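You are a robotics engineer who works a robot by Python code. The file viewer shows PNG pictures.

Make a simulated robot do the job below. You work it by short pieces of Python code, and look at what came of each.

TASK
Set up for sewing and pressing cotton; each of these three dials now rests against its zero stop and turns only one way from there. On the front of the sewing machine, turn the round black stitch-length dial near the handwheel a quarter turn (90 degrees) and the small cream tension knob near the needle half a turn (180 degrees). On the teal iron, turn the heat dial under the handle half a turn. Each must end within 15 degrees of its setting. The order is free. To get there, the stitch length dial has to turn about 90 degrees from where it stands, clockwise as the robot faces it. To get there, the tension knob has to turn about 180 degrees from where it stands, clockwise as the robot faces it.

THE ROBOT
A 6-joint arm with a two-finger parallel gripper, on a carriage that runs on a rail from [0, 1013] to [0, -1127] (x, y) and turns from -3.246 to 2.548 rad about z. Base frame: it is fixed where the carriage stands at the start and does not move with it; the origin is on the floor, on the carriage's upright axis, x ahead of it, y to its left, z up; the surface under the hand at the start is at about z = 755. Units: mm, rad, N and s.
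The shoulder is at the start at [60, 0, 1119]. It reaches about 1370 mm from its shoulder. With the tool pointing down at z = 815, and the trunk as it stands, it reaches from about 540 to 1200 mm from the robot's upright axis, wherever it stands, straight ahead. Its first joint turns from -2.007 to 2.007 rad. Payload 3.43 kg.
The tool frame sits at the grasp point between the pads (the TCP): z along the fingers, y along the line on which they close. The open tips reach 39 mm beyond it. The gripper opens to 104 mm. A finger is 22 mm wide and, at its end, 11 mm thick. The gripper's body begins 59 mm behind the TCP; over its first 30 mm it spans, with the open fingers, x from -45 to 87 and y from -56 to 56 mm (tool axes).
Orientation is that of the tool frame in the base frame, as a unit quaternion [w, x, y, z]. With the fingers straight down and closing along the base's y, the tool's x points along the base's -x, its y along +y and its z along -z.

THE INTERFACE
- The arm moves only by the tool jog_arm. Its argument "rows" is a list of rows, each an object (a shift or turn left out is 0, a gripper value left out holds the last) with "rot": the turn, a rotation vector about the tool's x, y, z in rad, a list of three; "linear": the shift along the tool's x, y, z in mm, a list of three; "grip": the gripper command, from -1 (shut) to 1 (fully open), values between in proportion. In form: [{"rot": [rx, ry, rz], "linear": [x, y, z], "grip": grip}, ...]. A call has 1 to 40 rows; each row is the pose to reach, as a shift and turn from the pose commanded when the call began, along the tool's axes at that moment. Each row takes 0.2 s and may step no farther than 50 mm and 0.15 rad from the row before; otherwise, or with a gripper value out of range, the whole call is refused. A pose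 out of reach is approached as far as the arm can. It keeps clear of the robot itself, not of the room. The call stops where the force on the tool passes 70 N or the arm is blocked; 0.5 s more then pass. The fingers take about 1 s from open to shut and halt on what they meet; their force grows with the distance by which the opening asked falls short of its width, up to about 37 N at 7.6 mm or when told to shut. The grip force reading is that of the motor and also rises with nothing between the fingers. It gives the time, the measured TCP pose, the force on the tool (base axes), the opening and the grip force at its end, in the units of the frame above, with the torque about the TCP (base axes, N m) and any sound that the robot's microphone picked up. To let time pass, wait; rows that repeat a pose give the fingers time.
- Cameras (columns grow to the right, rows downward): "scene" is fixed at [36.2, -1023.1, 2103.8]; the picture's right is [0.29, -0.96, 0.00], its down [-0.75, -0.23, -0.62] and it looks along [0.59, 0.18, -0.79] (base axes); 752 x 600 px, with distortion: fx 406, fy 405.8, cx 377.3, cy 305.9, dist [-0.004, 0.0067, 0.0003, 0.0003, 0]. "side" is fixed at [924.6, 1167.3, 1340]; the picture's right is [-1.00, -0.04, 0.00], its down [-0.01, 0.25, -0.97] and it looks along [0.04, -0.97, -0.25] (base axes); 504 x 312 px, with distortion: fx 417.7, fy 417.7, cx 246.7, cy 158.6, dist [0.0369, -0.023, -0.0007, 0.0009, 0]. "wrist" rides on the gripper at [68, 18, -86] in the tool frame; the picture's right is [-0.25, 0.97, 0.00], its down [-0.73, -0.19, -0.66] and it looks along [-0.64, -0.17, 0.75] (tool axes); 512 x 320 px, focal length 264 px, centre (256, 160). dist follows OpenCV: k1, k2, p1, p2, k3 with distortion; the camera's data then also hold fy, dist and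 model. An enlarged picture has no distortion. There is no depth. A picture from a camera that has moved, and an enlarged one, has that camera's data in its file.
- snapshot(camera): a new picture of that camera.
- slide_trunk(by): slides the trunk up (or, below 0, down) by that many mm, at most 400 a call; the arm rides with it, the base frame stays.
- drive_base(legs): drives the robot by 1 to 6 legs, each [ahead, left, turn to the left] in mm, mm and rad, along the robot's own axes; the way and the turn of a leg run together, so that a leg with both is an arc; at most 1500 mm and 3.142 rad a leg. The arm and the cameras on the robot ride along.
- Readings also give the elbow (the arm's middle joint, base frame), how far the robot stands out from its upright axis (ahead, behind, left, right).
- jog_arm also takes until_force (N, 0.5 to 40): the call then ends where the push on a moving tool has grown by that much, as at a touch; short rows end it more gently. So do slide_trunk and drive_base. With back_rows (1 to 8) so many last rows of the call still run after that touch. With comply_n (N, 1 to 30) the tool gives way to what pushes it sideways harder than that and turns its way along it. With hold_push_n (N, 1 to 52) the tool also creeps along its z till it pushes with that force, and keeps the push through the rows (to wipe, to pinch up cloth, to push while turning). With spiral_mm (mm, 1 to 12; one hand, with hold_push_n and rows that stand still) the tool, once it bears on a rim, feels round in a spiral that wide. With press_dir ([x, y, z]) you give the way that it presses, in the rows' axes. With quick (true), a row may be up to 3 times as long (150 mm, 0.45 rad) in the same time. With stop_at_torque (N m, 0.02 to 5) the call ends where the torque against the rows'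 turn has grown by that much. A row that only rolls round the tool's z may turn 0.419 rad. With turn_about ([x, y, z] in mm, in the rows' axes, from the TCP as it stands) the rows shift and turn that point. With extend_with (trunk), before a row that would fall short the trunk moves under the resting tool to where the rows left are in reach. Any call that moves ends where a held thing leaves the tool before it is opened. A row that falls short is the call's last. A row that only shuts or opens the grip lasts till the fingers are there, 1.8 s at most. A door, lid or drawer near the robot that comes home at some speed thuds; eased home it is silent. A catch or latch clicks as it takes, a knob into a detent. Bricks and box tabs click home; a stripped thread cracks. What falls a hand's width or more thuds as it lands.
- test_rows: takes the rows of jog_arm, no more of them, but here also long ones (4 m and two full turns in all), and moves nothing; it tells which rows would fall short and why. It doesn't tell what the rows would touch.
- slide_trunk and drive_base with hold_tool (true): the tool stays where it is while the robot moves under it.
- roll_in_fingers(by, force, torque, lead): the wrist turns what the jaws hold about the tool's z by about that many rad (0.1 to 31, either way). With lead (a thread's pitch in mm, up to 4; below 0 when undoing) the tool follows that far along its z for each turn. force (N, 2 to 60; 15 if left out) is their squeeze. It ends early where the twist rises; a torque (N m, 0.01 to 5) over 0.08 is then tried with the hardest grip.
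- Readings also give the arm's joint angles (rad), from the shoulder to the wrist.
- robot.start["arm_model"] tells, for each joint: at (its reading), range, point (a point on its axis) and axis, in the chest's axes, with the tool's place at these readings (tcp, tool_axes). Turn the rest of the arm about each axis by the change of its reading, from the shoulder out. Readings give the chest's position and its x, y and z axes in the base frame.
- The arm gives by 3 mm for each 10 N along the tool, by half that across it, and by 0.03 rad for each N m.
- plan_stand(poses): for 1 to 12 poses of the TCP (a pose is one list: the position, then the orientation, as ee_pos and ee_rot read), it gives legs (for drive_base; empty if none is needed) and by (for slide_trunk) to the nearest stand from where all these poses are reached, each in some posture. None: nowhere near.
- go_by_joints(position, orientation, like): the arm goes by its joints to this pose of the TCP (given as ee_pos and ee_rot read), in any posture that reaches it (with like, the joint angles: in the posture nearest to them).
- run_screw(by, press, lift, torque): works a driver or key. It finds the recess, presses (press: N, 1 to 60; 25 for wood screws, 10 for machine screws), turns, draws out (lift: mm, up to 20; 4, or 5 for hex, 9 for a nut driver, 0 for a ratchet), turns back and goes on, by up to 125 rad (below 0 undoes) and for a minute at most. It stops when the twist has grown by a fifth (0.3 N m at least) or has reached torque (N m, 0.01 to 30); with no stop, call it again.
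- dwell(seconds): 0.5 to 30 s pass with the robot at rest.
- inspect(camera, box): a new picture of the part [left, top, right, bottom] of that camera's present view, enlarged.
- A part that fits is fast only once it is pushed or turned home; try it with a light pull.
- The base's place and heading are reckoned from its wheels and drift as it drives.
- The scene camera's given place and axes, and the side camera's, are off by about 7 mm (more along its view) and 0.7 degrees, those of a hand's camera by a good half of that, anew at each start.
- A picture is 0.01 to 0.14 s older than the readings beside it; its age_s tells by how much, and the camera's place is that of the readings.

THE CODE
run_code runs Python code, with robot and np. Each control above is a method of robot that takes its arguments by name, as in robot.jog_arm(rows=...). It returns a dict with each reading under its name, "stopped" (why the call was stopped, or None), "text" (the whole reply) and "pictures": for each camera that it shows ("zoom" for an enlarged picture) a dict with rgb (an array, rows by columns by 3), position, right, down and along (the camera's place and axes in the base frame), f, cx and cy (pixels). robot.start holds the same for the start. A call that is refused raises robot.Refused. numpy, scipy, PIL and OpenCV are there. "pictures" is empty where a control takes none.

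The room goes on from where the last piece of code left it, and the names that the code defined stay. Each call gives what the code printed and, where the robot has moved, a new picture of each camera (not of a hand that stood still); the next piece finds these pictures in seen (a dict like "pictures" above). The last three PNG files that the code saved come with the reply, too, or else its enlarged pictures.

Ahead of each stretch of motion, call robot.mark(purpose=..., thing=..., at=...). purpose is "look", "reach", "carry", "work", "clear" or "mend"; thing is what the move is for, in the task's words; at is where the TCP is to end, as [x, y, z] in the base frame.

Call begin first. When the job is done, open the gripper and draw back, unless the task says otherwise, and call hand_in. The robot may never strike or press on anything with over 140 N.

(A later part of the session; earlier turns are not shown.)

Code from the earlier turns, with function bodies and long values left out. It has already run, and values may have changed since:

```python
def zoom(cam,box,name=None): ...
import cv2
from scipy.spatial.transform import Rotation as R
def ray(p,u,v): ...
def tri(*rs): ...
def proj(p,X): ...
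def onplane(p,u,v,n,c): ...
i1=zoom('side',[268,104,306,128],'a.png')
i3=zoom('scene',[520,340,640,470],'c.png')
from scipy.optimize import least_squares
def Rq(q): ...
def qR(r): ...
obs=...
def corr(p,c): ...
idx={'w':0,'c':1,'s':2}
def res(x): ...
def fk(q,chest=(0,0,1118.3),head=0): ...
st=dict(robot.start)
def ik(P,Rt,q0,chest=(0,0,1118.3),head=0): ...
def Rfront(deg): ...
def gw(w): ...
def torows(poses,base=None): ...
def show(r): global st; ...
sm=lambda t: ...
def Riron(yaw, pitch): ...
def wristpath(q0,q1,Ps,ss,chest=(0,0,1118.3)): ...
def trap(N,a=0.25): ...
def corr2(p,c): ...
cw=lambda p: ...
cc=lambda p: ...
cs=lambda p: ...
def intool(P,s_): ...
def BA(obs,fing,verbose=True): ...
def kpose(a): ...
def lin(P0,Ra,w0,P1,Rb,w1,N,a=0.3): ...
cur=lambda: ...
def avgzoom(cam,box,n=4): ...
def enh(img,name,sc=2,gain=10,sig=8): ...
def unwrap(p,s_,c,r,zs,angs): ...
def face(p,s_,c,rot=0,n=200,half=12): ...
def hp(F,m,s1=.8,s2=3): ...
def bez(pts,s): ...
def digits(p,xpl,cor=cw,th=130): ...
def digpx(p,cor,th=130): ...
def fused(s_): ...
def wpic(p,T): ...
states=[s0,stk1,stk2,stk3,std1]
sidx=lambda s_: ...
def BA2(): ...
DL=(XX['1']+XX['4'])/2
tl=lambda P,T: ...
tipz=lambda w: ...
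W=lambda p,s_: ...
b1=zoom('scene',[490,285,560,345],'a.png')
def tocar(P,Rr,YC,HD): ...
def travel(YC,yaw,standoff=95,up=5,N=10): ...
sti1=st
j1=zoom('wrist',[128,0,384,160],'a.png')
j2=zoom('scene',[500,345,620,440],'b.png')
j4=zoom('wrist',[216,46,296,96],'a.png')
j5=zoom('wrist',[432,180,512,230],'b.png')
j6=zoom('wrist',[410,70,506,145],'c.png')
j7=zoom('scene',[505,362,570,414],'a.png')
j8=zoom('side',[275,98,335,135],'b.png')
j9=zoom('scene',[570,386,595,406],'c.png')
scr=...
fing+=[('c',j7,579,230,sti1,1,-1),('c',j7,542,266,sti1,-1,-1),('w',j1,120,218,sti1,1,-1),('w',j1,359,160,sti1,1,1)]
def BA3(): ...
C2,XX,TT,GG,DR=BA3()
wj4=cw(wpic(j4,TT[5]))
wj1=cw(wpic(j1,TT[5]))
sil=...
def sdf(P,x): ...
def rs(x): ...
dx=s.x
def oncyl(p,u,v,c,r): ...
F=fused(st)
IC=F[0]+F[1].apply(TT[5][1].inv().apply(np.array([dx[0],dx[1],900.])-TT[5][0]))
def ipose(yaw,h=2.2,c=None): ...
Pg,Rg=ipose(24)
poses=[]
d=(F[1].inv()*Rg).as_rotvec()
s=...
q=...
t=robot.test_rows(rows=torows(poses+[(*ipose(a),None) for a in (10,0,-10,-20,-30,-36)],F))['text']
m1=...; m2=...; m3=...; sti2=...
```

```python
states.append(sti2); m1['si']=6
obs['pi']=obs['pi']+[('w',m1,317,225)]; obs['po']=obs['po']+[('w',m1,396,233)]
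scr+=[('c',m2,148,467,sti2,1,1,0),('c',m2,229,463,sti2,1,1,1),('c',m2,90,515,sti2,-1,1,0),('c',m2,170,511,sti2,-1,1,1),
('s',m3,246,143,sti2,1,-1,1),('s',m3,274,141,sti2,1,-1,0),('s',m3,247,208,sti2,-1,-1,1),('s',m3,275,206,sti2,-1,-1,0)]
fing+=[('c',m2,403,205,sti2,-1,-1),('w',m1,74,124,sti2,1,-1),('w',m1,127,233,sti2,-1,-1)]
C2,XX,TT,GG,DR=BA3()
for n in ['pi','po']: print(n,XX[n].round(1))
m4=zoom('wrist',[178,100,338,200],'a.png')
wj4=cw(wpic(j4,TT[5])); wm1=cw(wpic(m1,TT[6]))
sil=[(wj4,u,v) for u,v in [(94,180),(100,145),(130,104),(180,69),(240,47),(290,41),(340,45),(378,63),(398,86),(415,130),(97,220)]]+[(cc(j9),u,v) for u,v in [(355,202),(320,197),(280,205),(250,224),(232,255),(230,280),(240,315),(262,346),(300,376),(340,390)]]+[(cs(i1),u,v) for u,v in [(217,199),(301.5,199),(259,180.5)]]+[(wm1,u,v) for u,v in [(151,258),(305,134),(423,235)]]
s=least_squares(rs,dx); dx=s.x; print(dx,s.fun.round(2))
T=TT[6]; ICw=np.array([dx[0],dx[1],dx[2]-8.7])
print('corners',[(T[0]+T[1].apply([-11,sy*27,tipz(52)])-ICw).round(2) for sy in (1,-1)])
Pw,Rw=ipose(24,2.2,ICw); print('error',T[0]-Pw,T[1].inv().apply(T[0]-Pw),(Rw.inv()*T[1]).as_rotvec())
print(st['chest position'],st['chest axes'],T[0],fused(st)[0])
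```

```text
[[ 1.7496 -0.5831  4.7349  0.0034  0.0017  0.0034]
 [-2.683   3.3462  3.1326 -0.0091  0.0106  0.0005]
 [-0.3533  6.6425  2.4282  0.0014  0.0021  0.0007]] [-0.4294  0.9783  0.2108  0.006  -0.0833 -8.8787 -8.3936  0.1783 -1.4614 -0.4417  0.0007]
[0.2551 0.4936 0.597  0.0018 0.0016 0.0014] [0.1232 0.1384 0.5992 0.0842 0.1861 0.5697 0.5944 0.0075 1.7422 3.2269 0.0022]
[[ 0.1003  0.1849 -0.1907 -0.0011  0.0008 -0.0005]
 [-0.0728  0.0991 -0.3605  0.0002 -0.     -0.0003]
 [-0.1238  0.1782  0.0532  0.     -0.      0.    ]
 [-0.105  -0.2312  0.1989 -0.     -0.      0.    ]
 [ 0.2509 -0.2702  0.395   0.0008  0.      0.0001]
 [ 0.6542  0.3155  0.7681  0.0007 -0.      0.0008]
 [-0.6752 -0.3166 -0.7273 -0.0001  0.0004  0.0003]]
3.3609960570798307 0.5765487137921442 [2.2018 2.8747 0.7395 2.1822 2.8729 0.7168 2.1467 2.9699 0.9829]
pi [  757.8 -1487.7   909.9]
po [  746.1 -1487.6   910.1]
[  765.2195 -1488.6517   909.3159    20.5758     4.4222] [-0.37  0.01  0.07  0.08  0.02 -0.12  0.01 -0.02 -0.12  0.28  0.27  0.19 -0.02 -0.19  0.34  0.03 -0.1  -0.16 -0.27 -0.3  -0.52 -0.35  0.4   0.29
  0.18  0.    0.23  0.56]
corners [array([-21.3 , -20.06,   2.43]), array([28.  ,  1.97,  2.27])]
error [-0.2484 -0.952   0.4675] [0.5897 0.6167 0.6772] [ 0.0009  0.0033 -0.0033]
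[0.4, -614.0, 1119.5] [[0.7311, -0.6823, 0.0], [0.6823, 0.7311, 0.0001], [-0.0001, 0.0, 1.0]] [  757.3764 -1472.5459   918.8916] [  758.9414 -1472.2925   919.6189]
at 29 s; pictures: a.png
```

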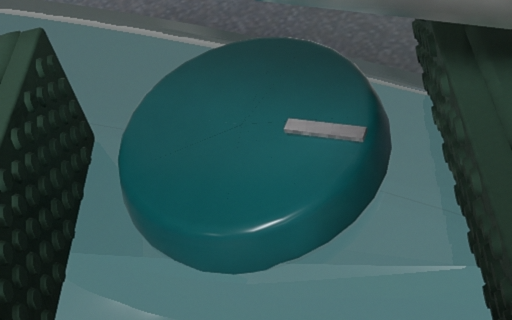

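```python
CMD=TT[6]; IC=ICw
def go(poses,**kw):
    global CMD
    r=show(robot.jog_arm(rows=torows(poses,CMD),**kw)); CMD=poses[-1][:2]; return r
iron0=zoom('scene',[520,340,640,470])
go([(*ipose(24,2.2),36)]); sti3=st
m5=zoom('wrist',[178,100,338,200],'a.png')
robot.mark(purpose='work',thing='heat dial of the iron',at=[float(a) for a in ipose(-36)[0]])
go([(*ipose(a,2.2),None) for a in (23,21.8,20.4,19,18)],stop_at_torque=0.2); sti4=st
m6=zoom('wrist',[178,100,338,200],'b.png'); m7=zoom('scene',[520,340,640,470],'c.png')
print(np.degrees((fused(sti4)[1]*fused(sti3)[1].inv()).as_rotvec()))
def shift(a,b,box,m=25):
    l,t,r_,bt=box; A=a['rgb'][t:bt,l:r_]; B=b['rgb'][t-m:bt+m,l-m:r_+m]
    c=cv2.matchTemplate(B,A,cv2.TM_CCOEFF_NORMED); _,v,_,p=cv2.minMaxLoc(c); return p[0]-m,p[1]-m,round(v,2)
def ironmoved(p): print('iron px shift (0.5 mm/px): tip',shift(iron0,p,(318,465,362,512)),'heel',shift(iron0,p,(378,86,436,140)))
ironmoved(m7)
```

```text
{'stopped': None, 'time': 30.3, 'ee_pos': [758.3, -1472.4, 918.7], 'ee_rot': [0.348, 0.642, -0.42, 0.539], 'contact_force': [-0.2, -4.2, 0.3], 'ft_torque': [-0.02, 0.0, 0.02], 'grip_width': 40.9, 'grip_force': 21.2, 'joint angles': [0.031, 1.157, 0.0, 1.55, 0.438, -0.991, 2.964]}
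["joints allow a turn about the tool's z of: [0.0, -5.934]"]
{'stopped': None, 'time': 31.7, 'ee_pos': [760.5, -1471.1, 917.6], 'ee_rot': [0.376, 0.619, -0.452, 0.521], 'contact_force': [0.2, -3.0, 0.3], 'ft_torque': [0.0, -0.03, -0.02], 'grip_width': 40.9, 'grip_force': 22.2, 'joint angles': [0.007, 1.166, 0.0, 1.522, 0.595, -1.005, 2.894]}
["joints allow a turn about the tool's z of: [0.0, -5.76]"]
[-0.1362 -0.0299 -6.0913]
iron px shift (0.5 mm/px): tip (-1, 0, 0.96) heel (-1, 0, 0.99)
at 32 s; pictures: scene, wrist, side, a.png, b.png, c.png
```

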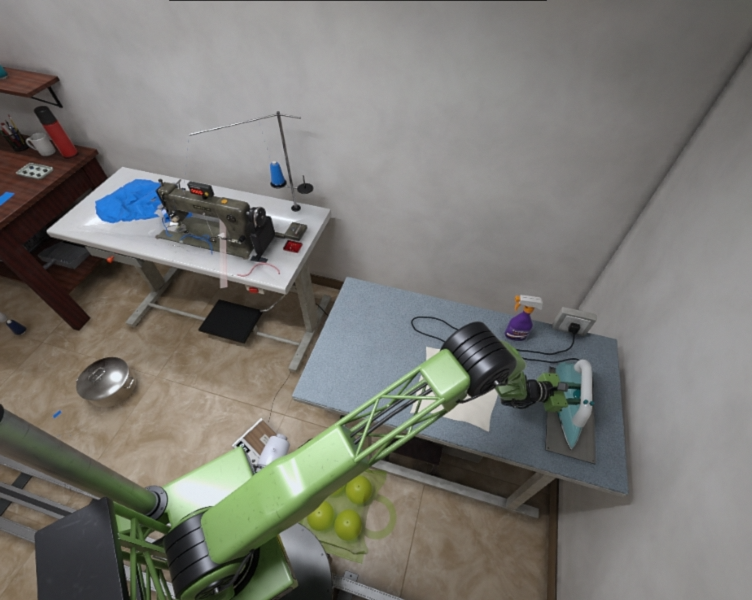

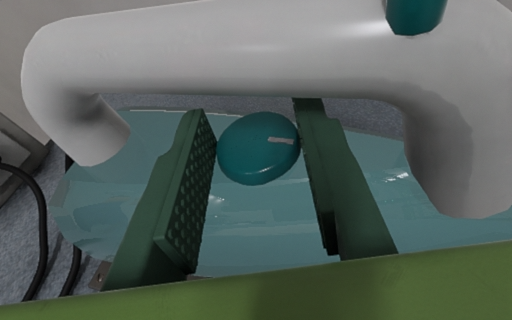

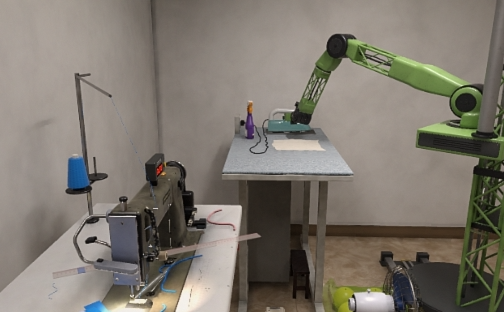

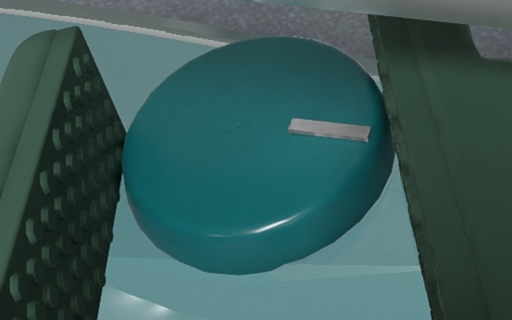

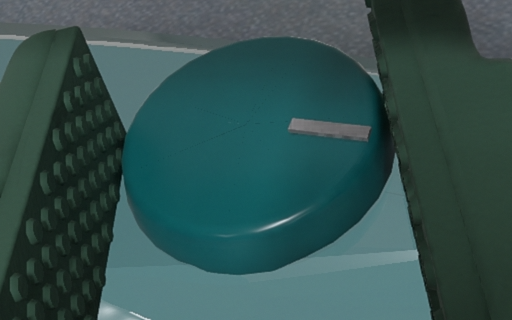

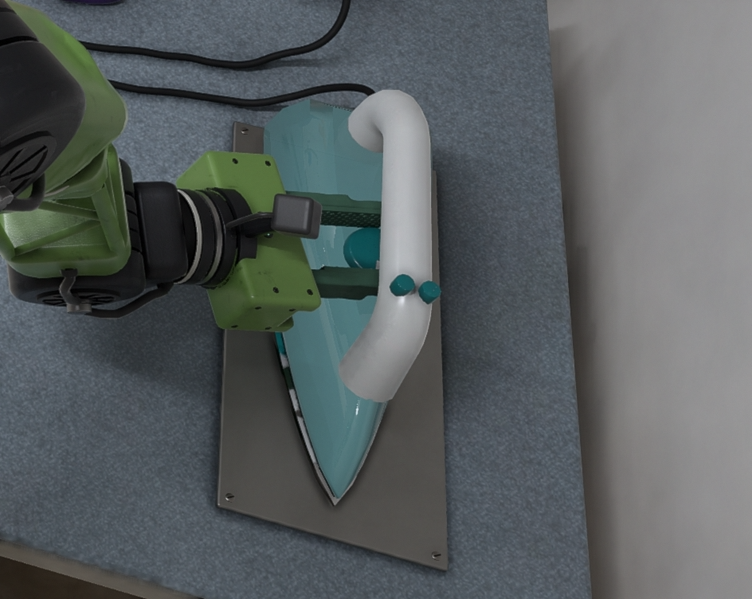

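```python
def arc(a0,a1,N,w=None,h=2.2): return [(*ipose(a0+(a1-a0)*s,h),w) for s in trap(N,.25)]
go(arc(18,-36,10),stop_at_torque=0.3); sti5=st
m8=zoom('wrist',[178,100,338,200],'a.png'); m9=zoom('scene',[520,340,640,470],'b.png'); m10=zoom('side',[230,85,320,145],'c.png'); ironmoved(m9)
def pointer(p,s_):
    im=p['rgb'].astype(int); pc=W(p,s_); F=fused(s_)
    msk=((im[...,0]>75)&(im[...,0]>im[...,1]-18)).astype(np.uint8)
    n,lab,stt,cen=cv2.connectedComponentsWithStats(msk); best=None
    for i in range(1,n):
        if stt[i,4]<60 or stt[i,4]>4000: continue
        P=onplane(pc,*cen[i],[0,0,1],IC[2]+9.3)
        if np.linalg.norm((P-IC)[:2])<18 and (best is None or stt[i,4]>stt[best,4]): best=i
    vs,us=np.nonzero(lab==best); P=np.array([onplane(pc,u,v,[0,0,1],IC[2]+9.3)[:2] for u,v in zip(us,vs)])
    c=P.mean(0); e=np.linalg.svd(P-c,full_matrices=False)[2][0]; e*=np.sign(e@(c-IC[:2]))
    return round((180-np.degrees(np.arctan2(e[1],e[0]))+90)%360-90,1),(c-13.3*e-IC[:2]).round(1)
for p,s_ in ((m4,sti2),(m6,sti4),(m8,sti5)): print(pointer(p,s_))
print(fused(st)[0]-CMD[0])
```

```text
{'stopped': None, 'time': 33.9, 'ee_pos': [774.3, -1471.9, 918.6], 'ee_rot': [-0.573, -0.349, 0.683, -0.29], 'contact_force': [-3.1, -0.6, 3.2], 'ft_torque': [0.11, 0.14, -0.04], 'grip_width': 40.9, 'grip_force': 21.8, 'joint angles': [-0.103, 1.374, 0.0, 0.876, 1.698, -1.445, 2.236]}
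["joints allow a turn about the tool's z of: [0.698, -5.236]"]
iron px shift (0.5 mm/px): tip (-4, -1, 0.96) heel (-1, 0, 0.98)
(np.float64(0.4), array([ 2.1, -0.2]))
(np.float64(6.4), array([0. , 1.5]))
(np.float64(60.1), array([ 1. , -0.4]))
[-1.214   0.9217 -0.1474]
at 34 s; pictures: scene, wrist, side, a.png, b.png, c.png
```

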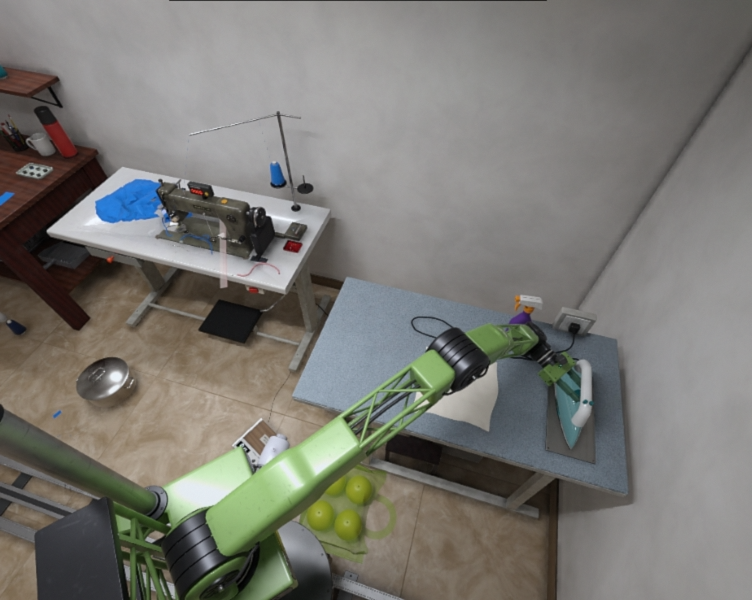

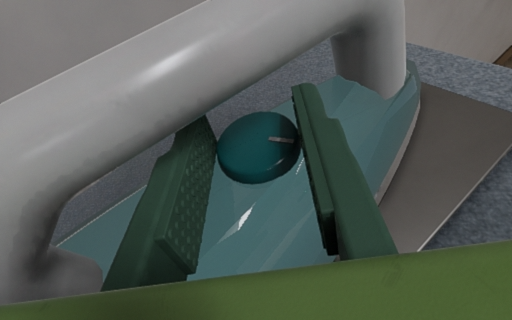

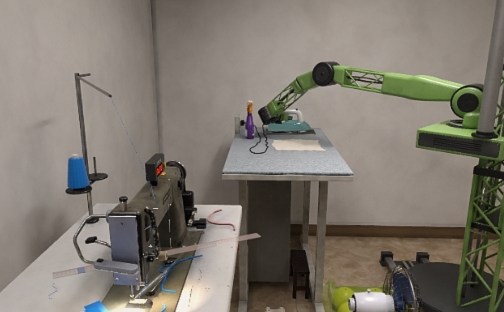

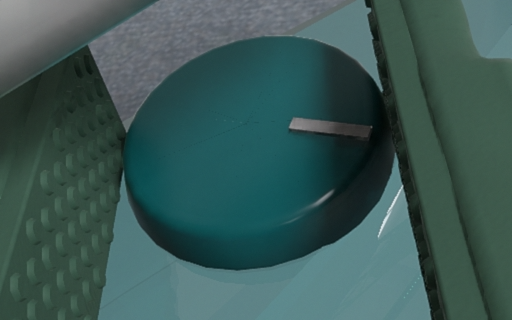

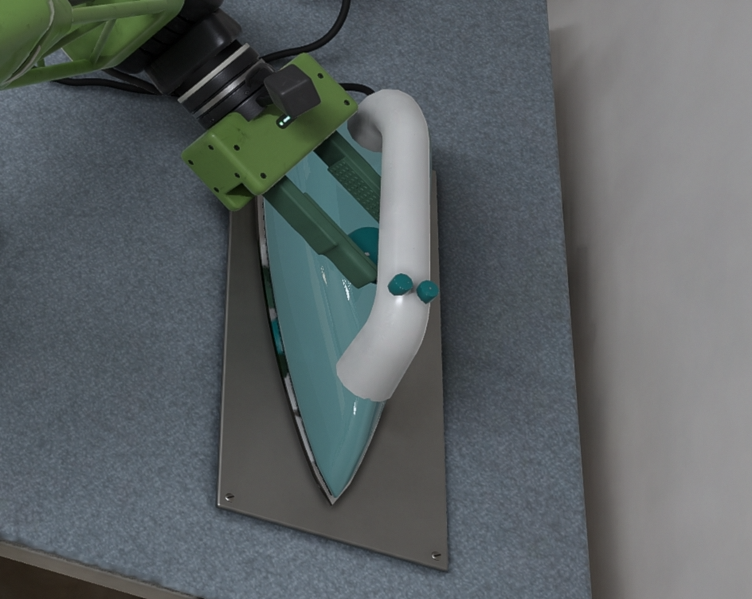

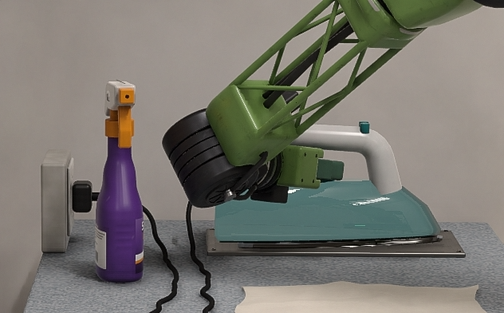

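```python
def stroke(a0,a1):
    global IC
    robot.mark(purpose='reach',thing='heat dial of the iron',at=[float(a) for a in ipose(a0)[0]])
    r=go([(*CMD,51)]+arc(-36,a0,10,51)+[(*ipose(a0),36)])
    if r['stopped'] or not 39<r['grip_width']<43: return False
    robot.mark(purpose='work',thing='heat dial of the iron',at=[float(a) for a in ipose(a1)[0]])
    return not go(arc(a0,a1,11),stop_at_torque=0.3)['stopped']
IC=IC+[0.3,0.8,0]
print(stroke(24,-36)); sti6=st
m11=zoom('wrist',[178,100,338,200],'a.png'); m12=zoom('scene',[520,340,640,470],'b.png'); ironmoved(m12); print(pointer(m11,st))
```

```text
{'stopped': None, 'time': 37.6, 'ee_pos': [758.8, -1468.9, 917.7], 'ee_rot': [0.348, 0.643, -0.419, 0.539], 'contact_force': [-0.6, -1.0, -0.1], 'ft_torque': [0.01, -0.01, 0.01], 'grip_width': 40.9, 'grip_force': 16.3, 'joint angles': [0.03, 1.155, 0.0, 1.555, 0.438, -0.998, 2.965]}
["joints allow a turn about the tool's z of: [0.0, -5.934]"]
{'stopped': None, 'time': 40.1, 'ee_pos': [777.5, -1471.4, 917.6], 'ee_rot': [-0.573, -0.349, 0.683, -0.289], 'contact_force': [-1.5, -0.7, 0.6], 'ft_torque': [0.11, 0.19, 0.0], 'grip_width': 40.9, 'grip_force': 21.1, 'joint angles': [-0.105, 1.375, 0.0, 0.873, 1.7, -1.449, 2.232]}
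["joints allow a turn about the tool's z of: [0.698, -5.236]", 'heard: click']
True
iron px shift (0.5 mm/px): tip (-2, -1, 0.95) heel (0, 0, 0.98)
(np.float64(119.5), array([0.6, 1.2]))
at 40 s; pictures: scene, wrist, side, a.png, b.png
```

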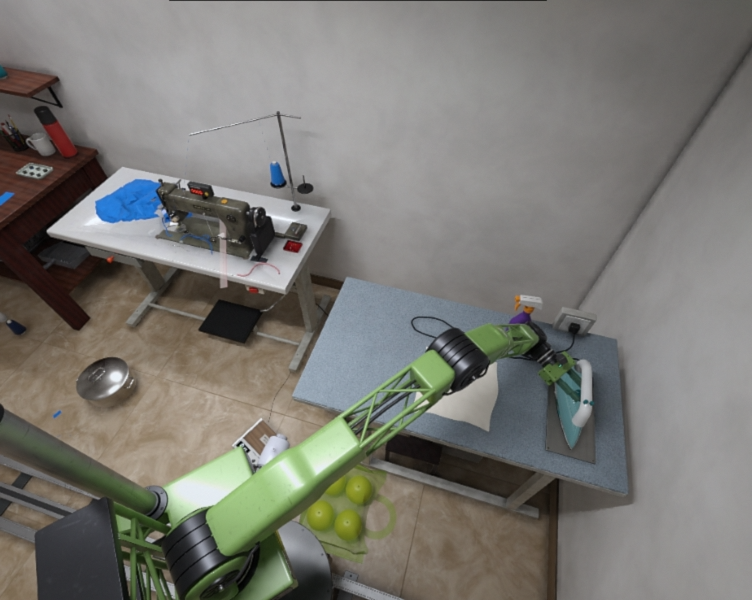

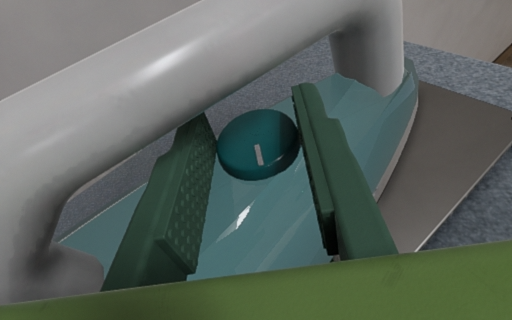

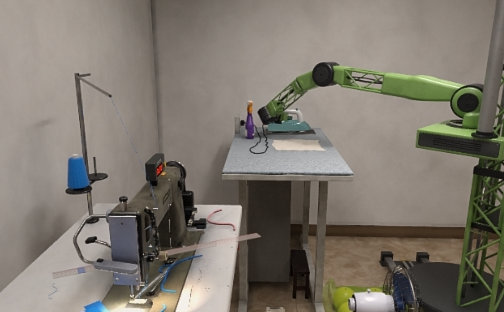

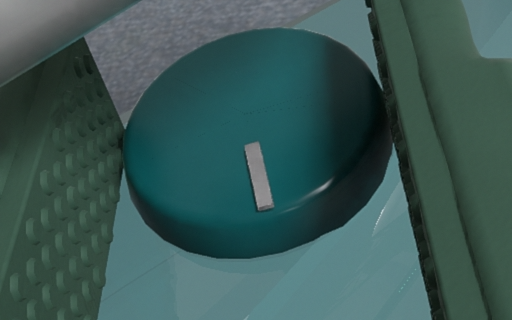

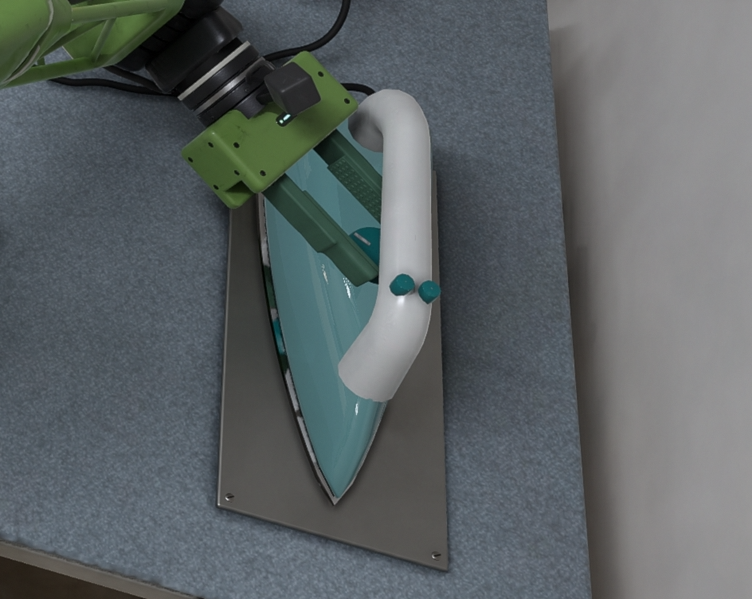

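```python
IC=IC+[-0.2,-0.8,0]
print(stroke(24.3,-36.3)); sti7=st
m13=zoom('wrist',[178,100,338,200],'a.png'); m14=zoom('scene',[520,340,640,470],'b.png'); ironmoved(m14); print(pointer(m13,st))
```

```text
{'stopped': None, 'time': 43.7, 'ee_pos': [757.4, -1469.4, 918.3], 'ee_rot': [0.348, 0.643, -0.416, 0.541], 'contact_force': [-1.1, 1.8, 0.2], 'ft_torque': [-0.04, 0.02, 0.0], 'grip_width': 40.9, 'grip_force': 22.1, 'joint angles': [0.031, 1.155, 0.0, 1.557, 0.428, -0.998, 2.969]}
["joints allow a turn about the tool's z of: [0.0, -5.934]"]
{'stopped': None, 'time': 46.2, 'ee_pos': [777.2, -1471.8, 919.0], 'ee_rot': [-0.572, -0.348, 0.685, -0.287], 'contact_force': [-3.3, -1.6, 3.9], 'ft_torque': [0.06, 0.17, -0.05], 'grip_width': 40.2, 'grip_force': 21.2, 'joint angles': [-0.105, 1.375, 0.0, 0.867, 1.707, -1.449, 2.229]}
["joints allow a turn about the tool's z of: [0.698, -5.236]", 'heard: click']
True
iron px shift (0.5 mm/px): tip (0, 0, 0.95) heel (0, 0, 0.99)
(np.float64(180.0), array([0.2, 0.2]))
at 46 s; pictures: scene, wrist, side, a.png, b.png
```

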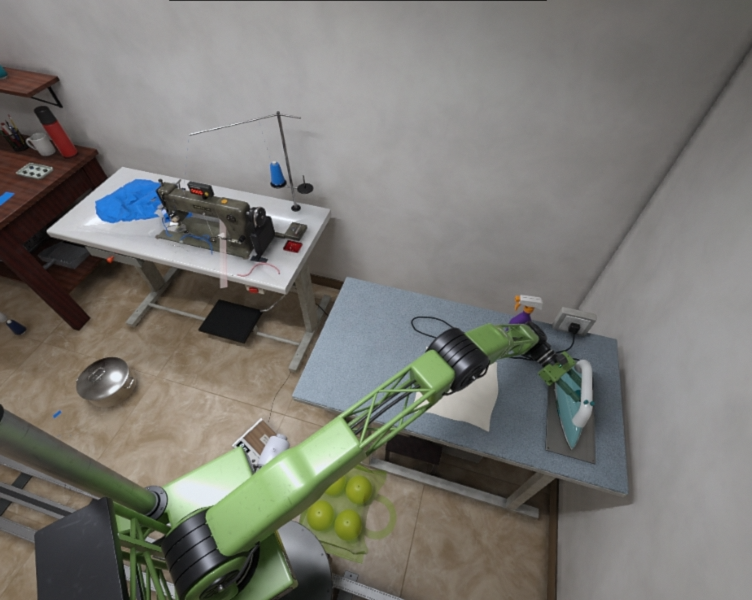

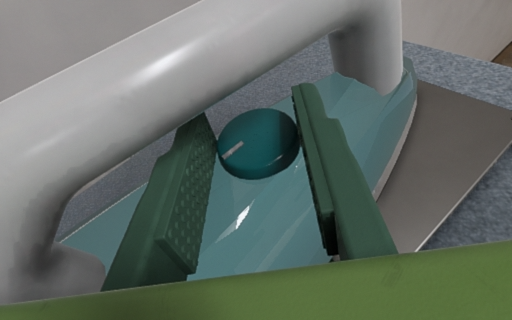

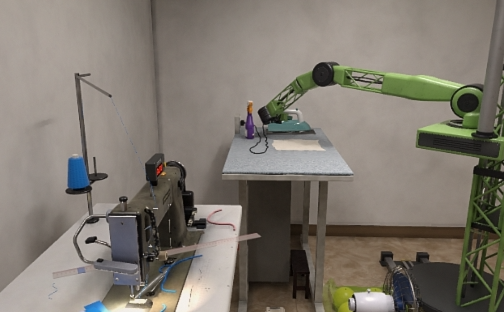

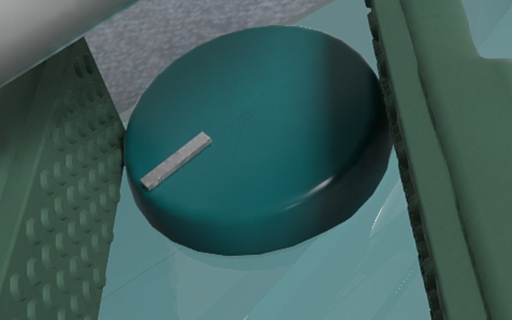

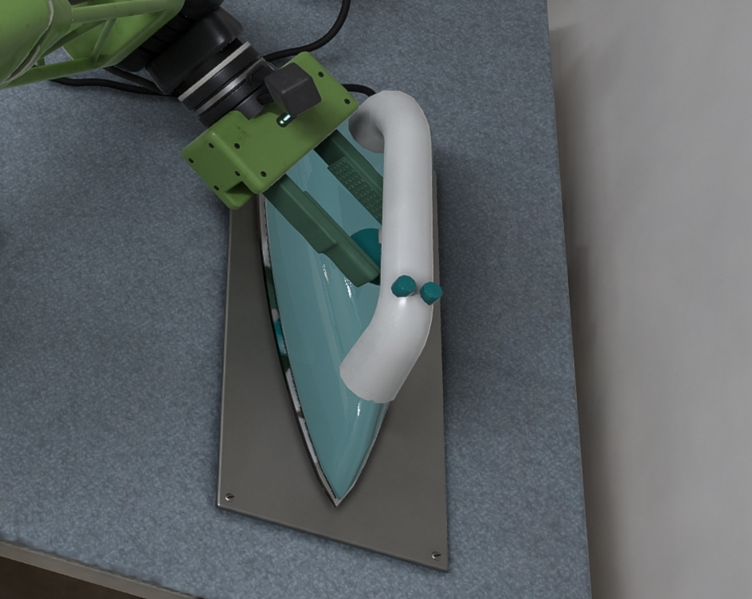

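```python
poses=[(*CMD,52)]
for s in trap(12,.3):
    P,Rr=ipose(-36.3+28*s); dd=170*s; k=max(0,(dd-60)/110)
    poses.append((P-Rr.apply([0,0,dd])+[0,0,40*k*k],Rr,52+52*k))
print([int((P-Rr.apply([0,0,214.5]))[0]) for P,Rr,_ in poses])
t=robot.test_rows(rows=torows(poses,CMD))['text']; print(t)
if t.startswith('every'):
    robot.mark(purpose='clear',thing='heat dial of the iron',at=[float(a) for a in poses[-1][0]])
    go(poses)
    w=robot.snapshot(camera='wrist')['pictures']['wrist']; u,v=proj(W(w,st),IC+[0,0,6])
    n1=zoom('wrist',[int(u-40),int(v-25),int(u+40),int(v+25)],'a.png'); n2=zoom('scene',[520,340,640,470],'b.png'); n3=zoom('scene',[140,160,300,280],'c.png')
    ironmoved(n2); print(pointer(n1,st))
    print(digits(zoom('scene',[210,200,260,250]),DL[0],cc)-DL)
    print('bottle',shift(b1,zoom('scene',[490,285,560,345]),(270,90,560,290)))
```

```text
[901, 901, 901, 900, 897, 892, 884, 873, 860, 845, 833, 825, 822]
every row is in reach
{'stopped': None, 'time': 49.5, 'ee_pos': [792.9, -1303.0, 987.0], 'ee_rot': [-0.487, -0.498, 0.582, -0.419], 'contact_force': [0.0, -0.7, -0.4], 'ft_torque': [-0.01, 0.03, 0.02], 'grip_width': 102.3, 'grip_force': 0.0, 'joint angles': [-0.237, 1.08, 0.0, 1.548, 1.339, -1.241, 2.639]}
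["joints allow a turn about the tool's z of: [0.349, -5.585]"]
iron px shift (0.5 mm/px): tip (1, 0, 0.98) heel (0, 0, 0.99)
(np.float64(180.6), array([-0.1, -0.4]))
[[  0.0158   6.0998  10.3015]
 [  0.0158  -5.9002  10.5015]
 [  0.0158  11.9998   0.1015]
 [  0.0158 -11.5002   0.0015]]
bottle (0, 0, 1.0)
at 49 s; pictures: scene, wrist, side, a.png, b.png, c.png
```

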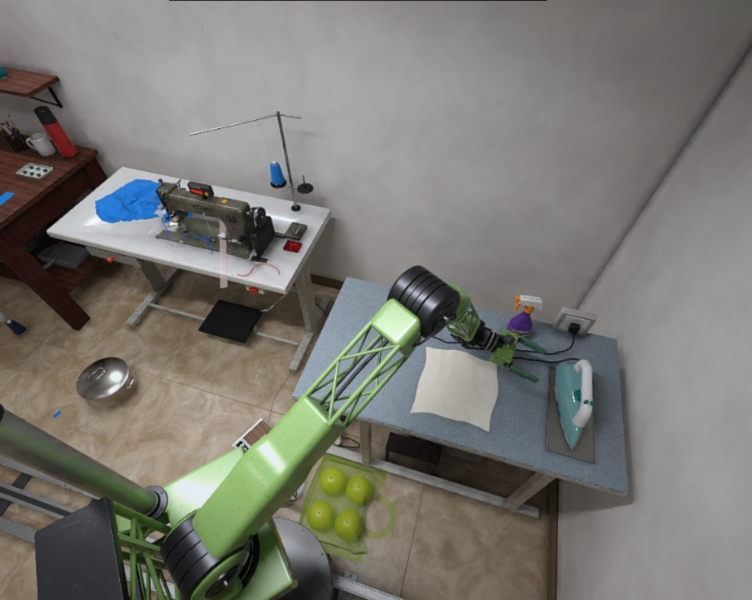

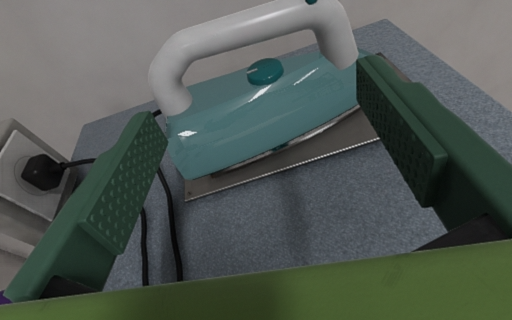

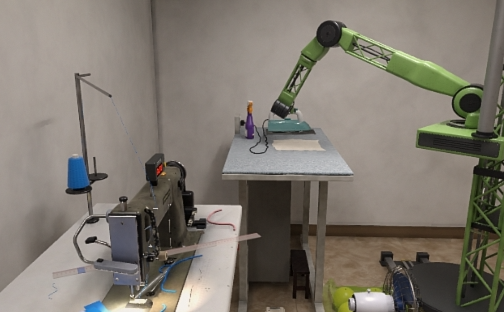

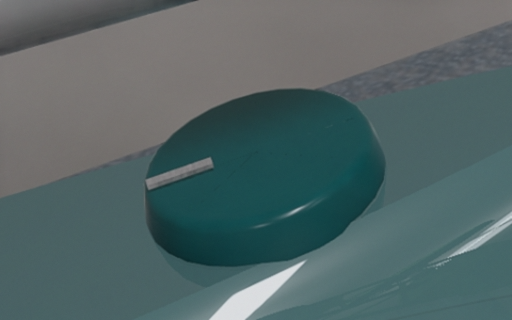

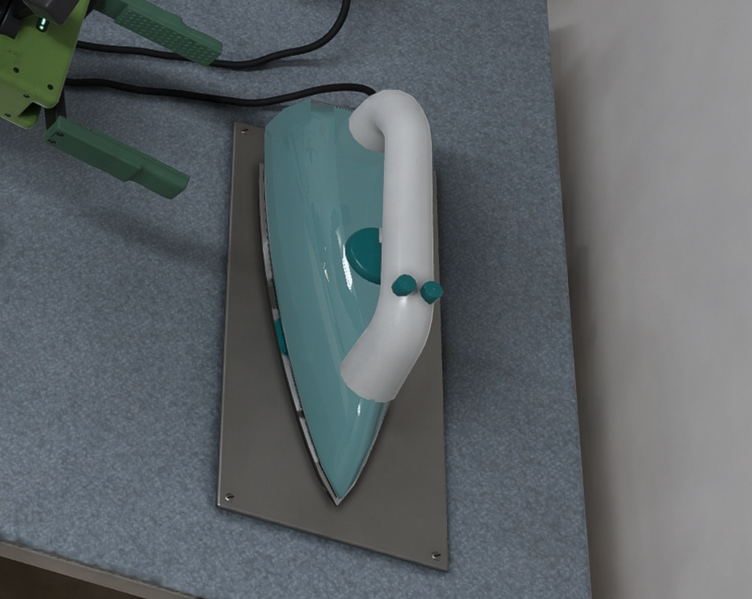

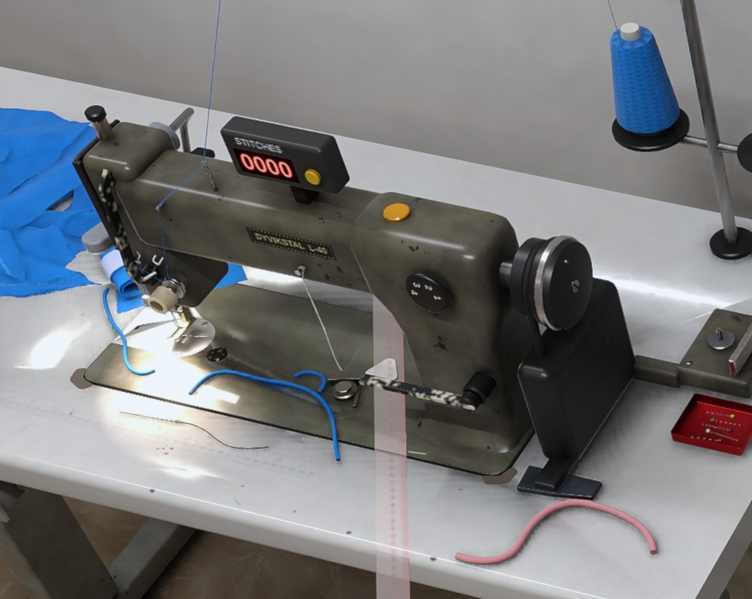

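Request:
hand_in()

```text
Handed in.
```

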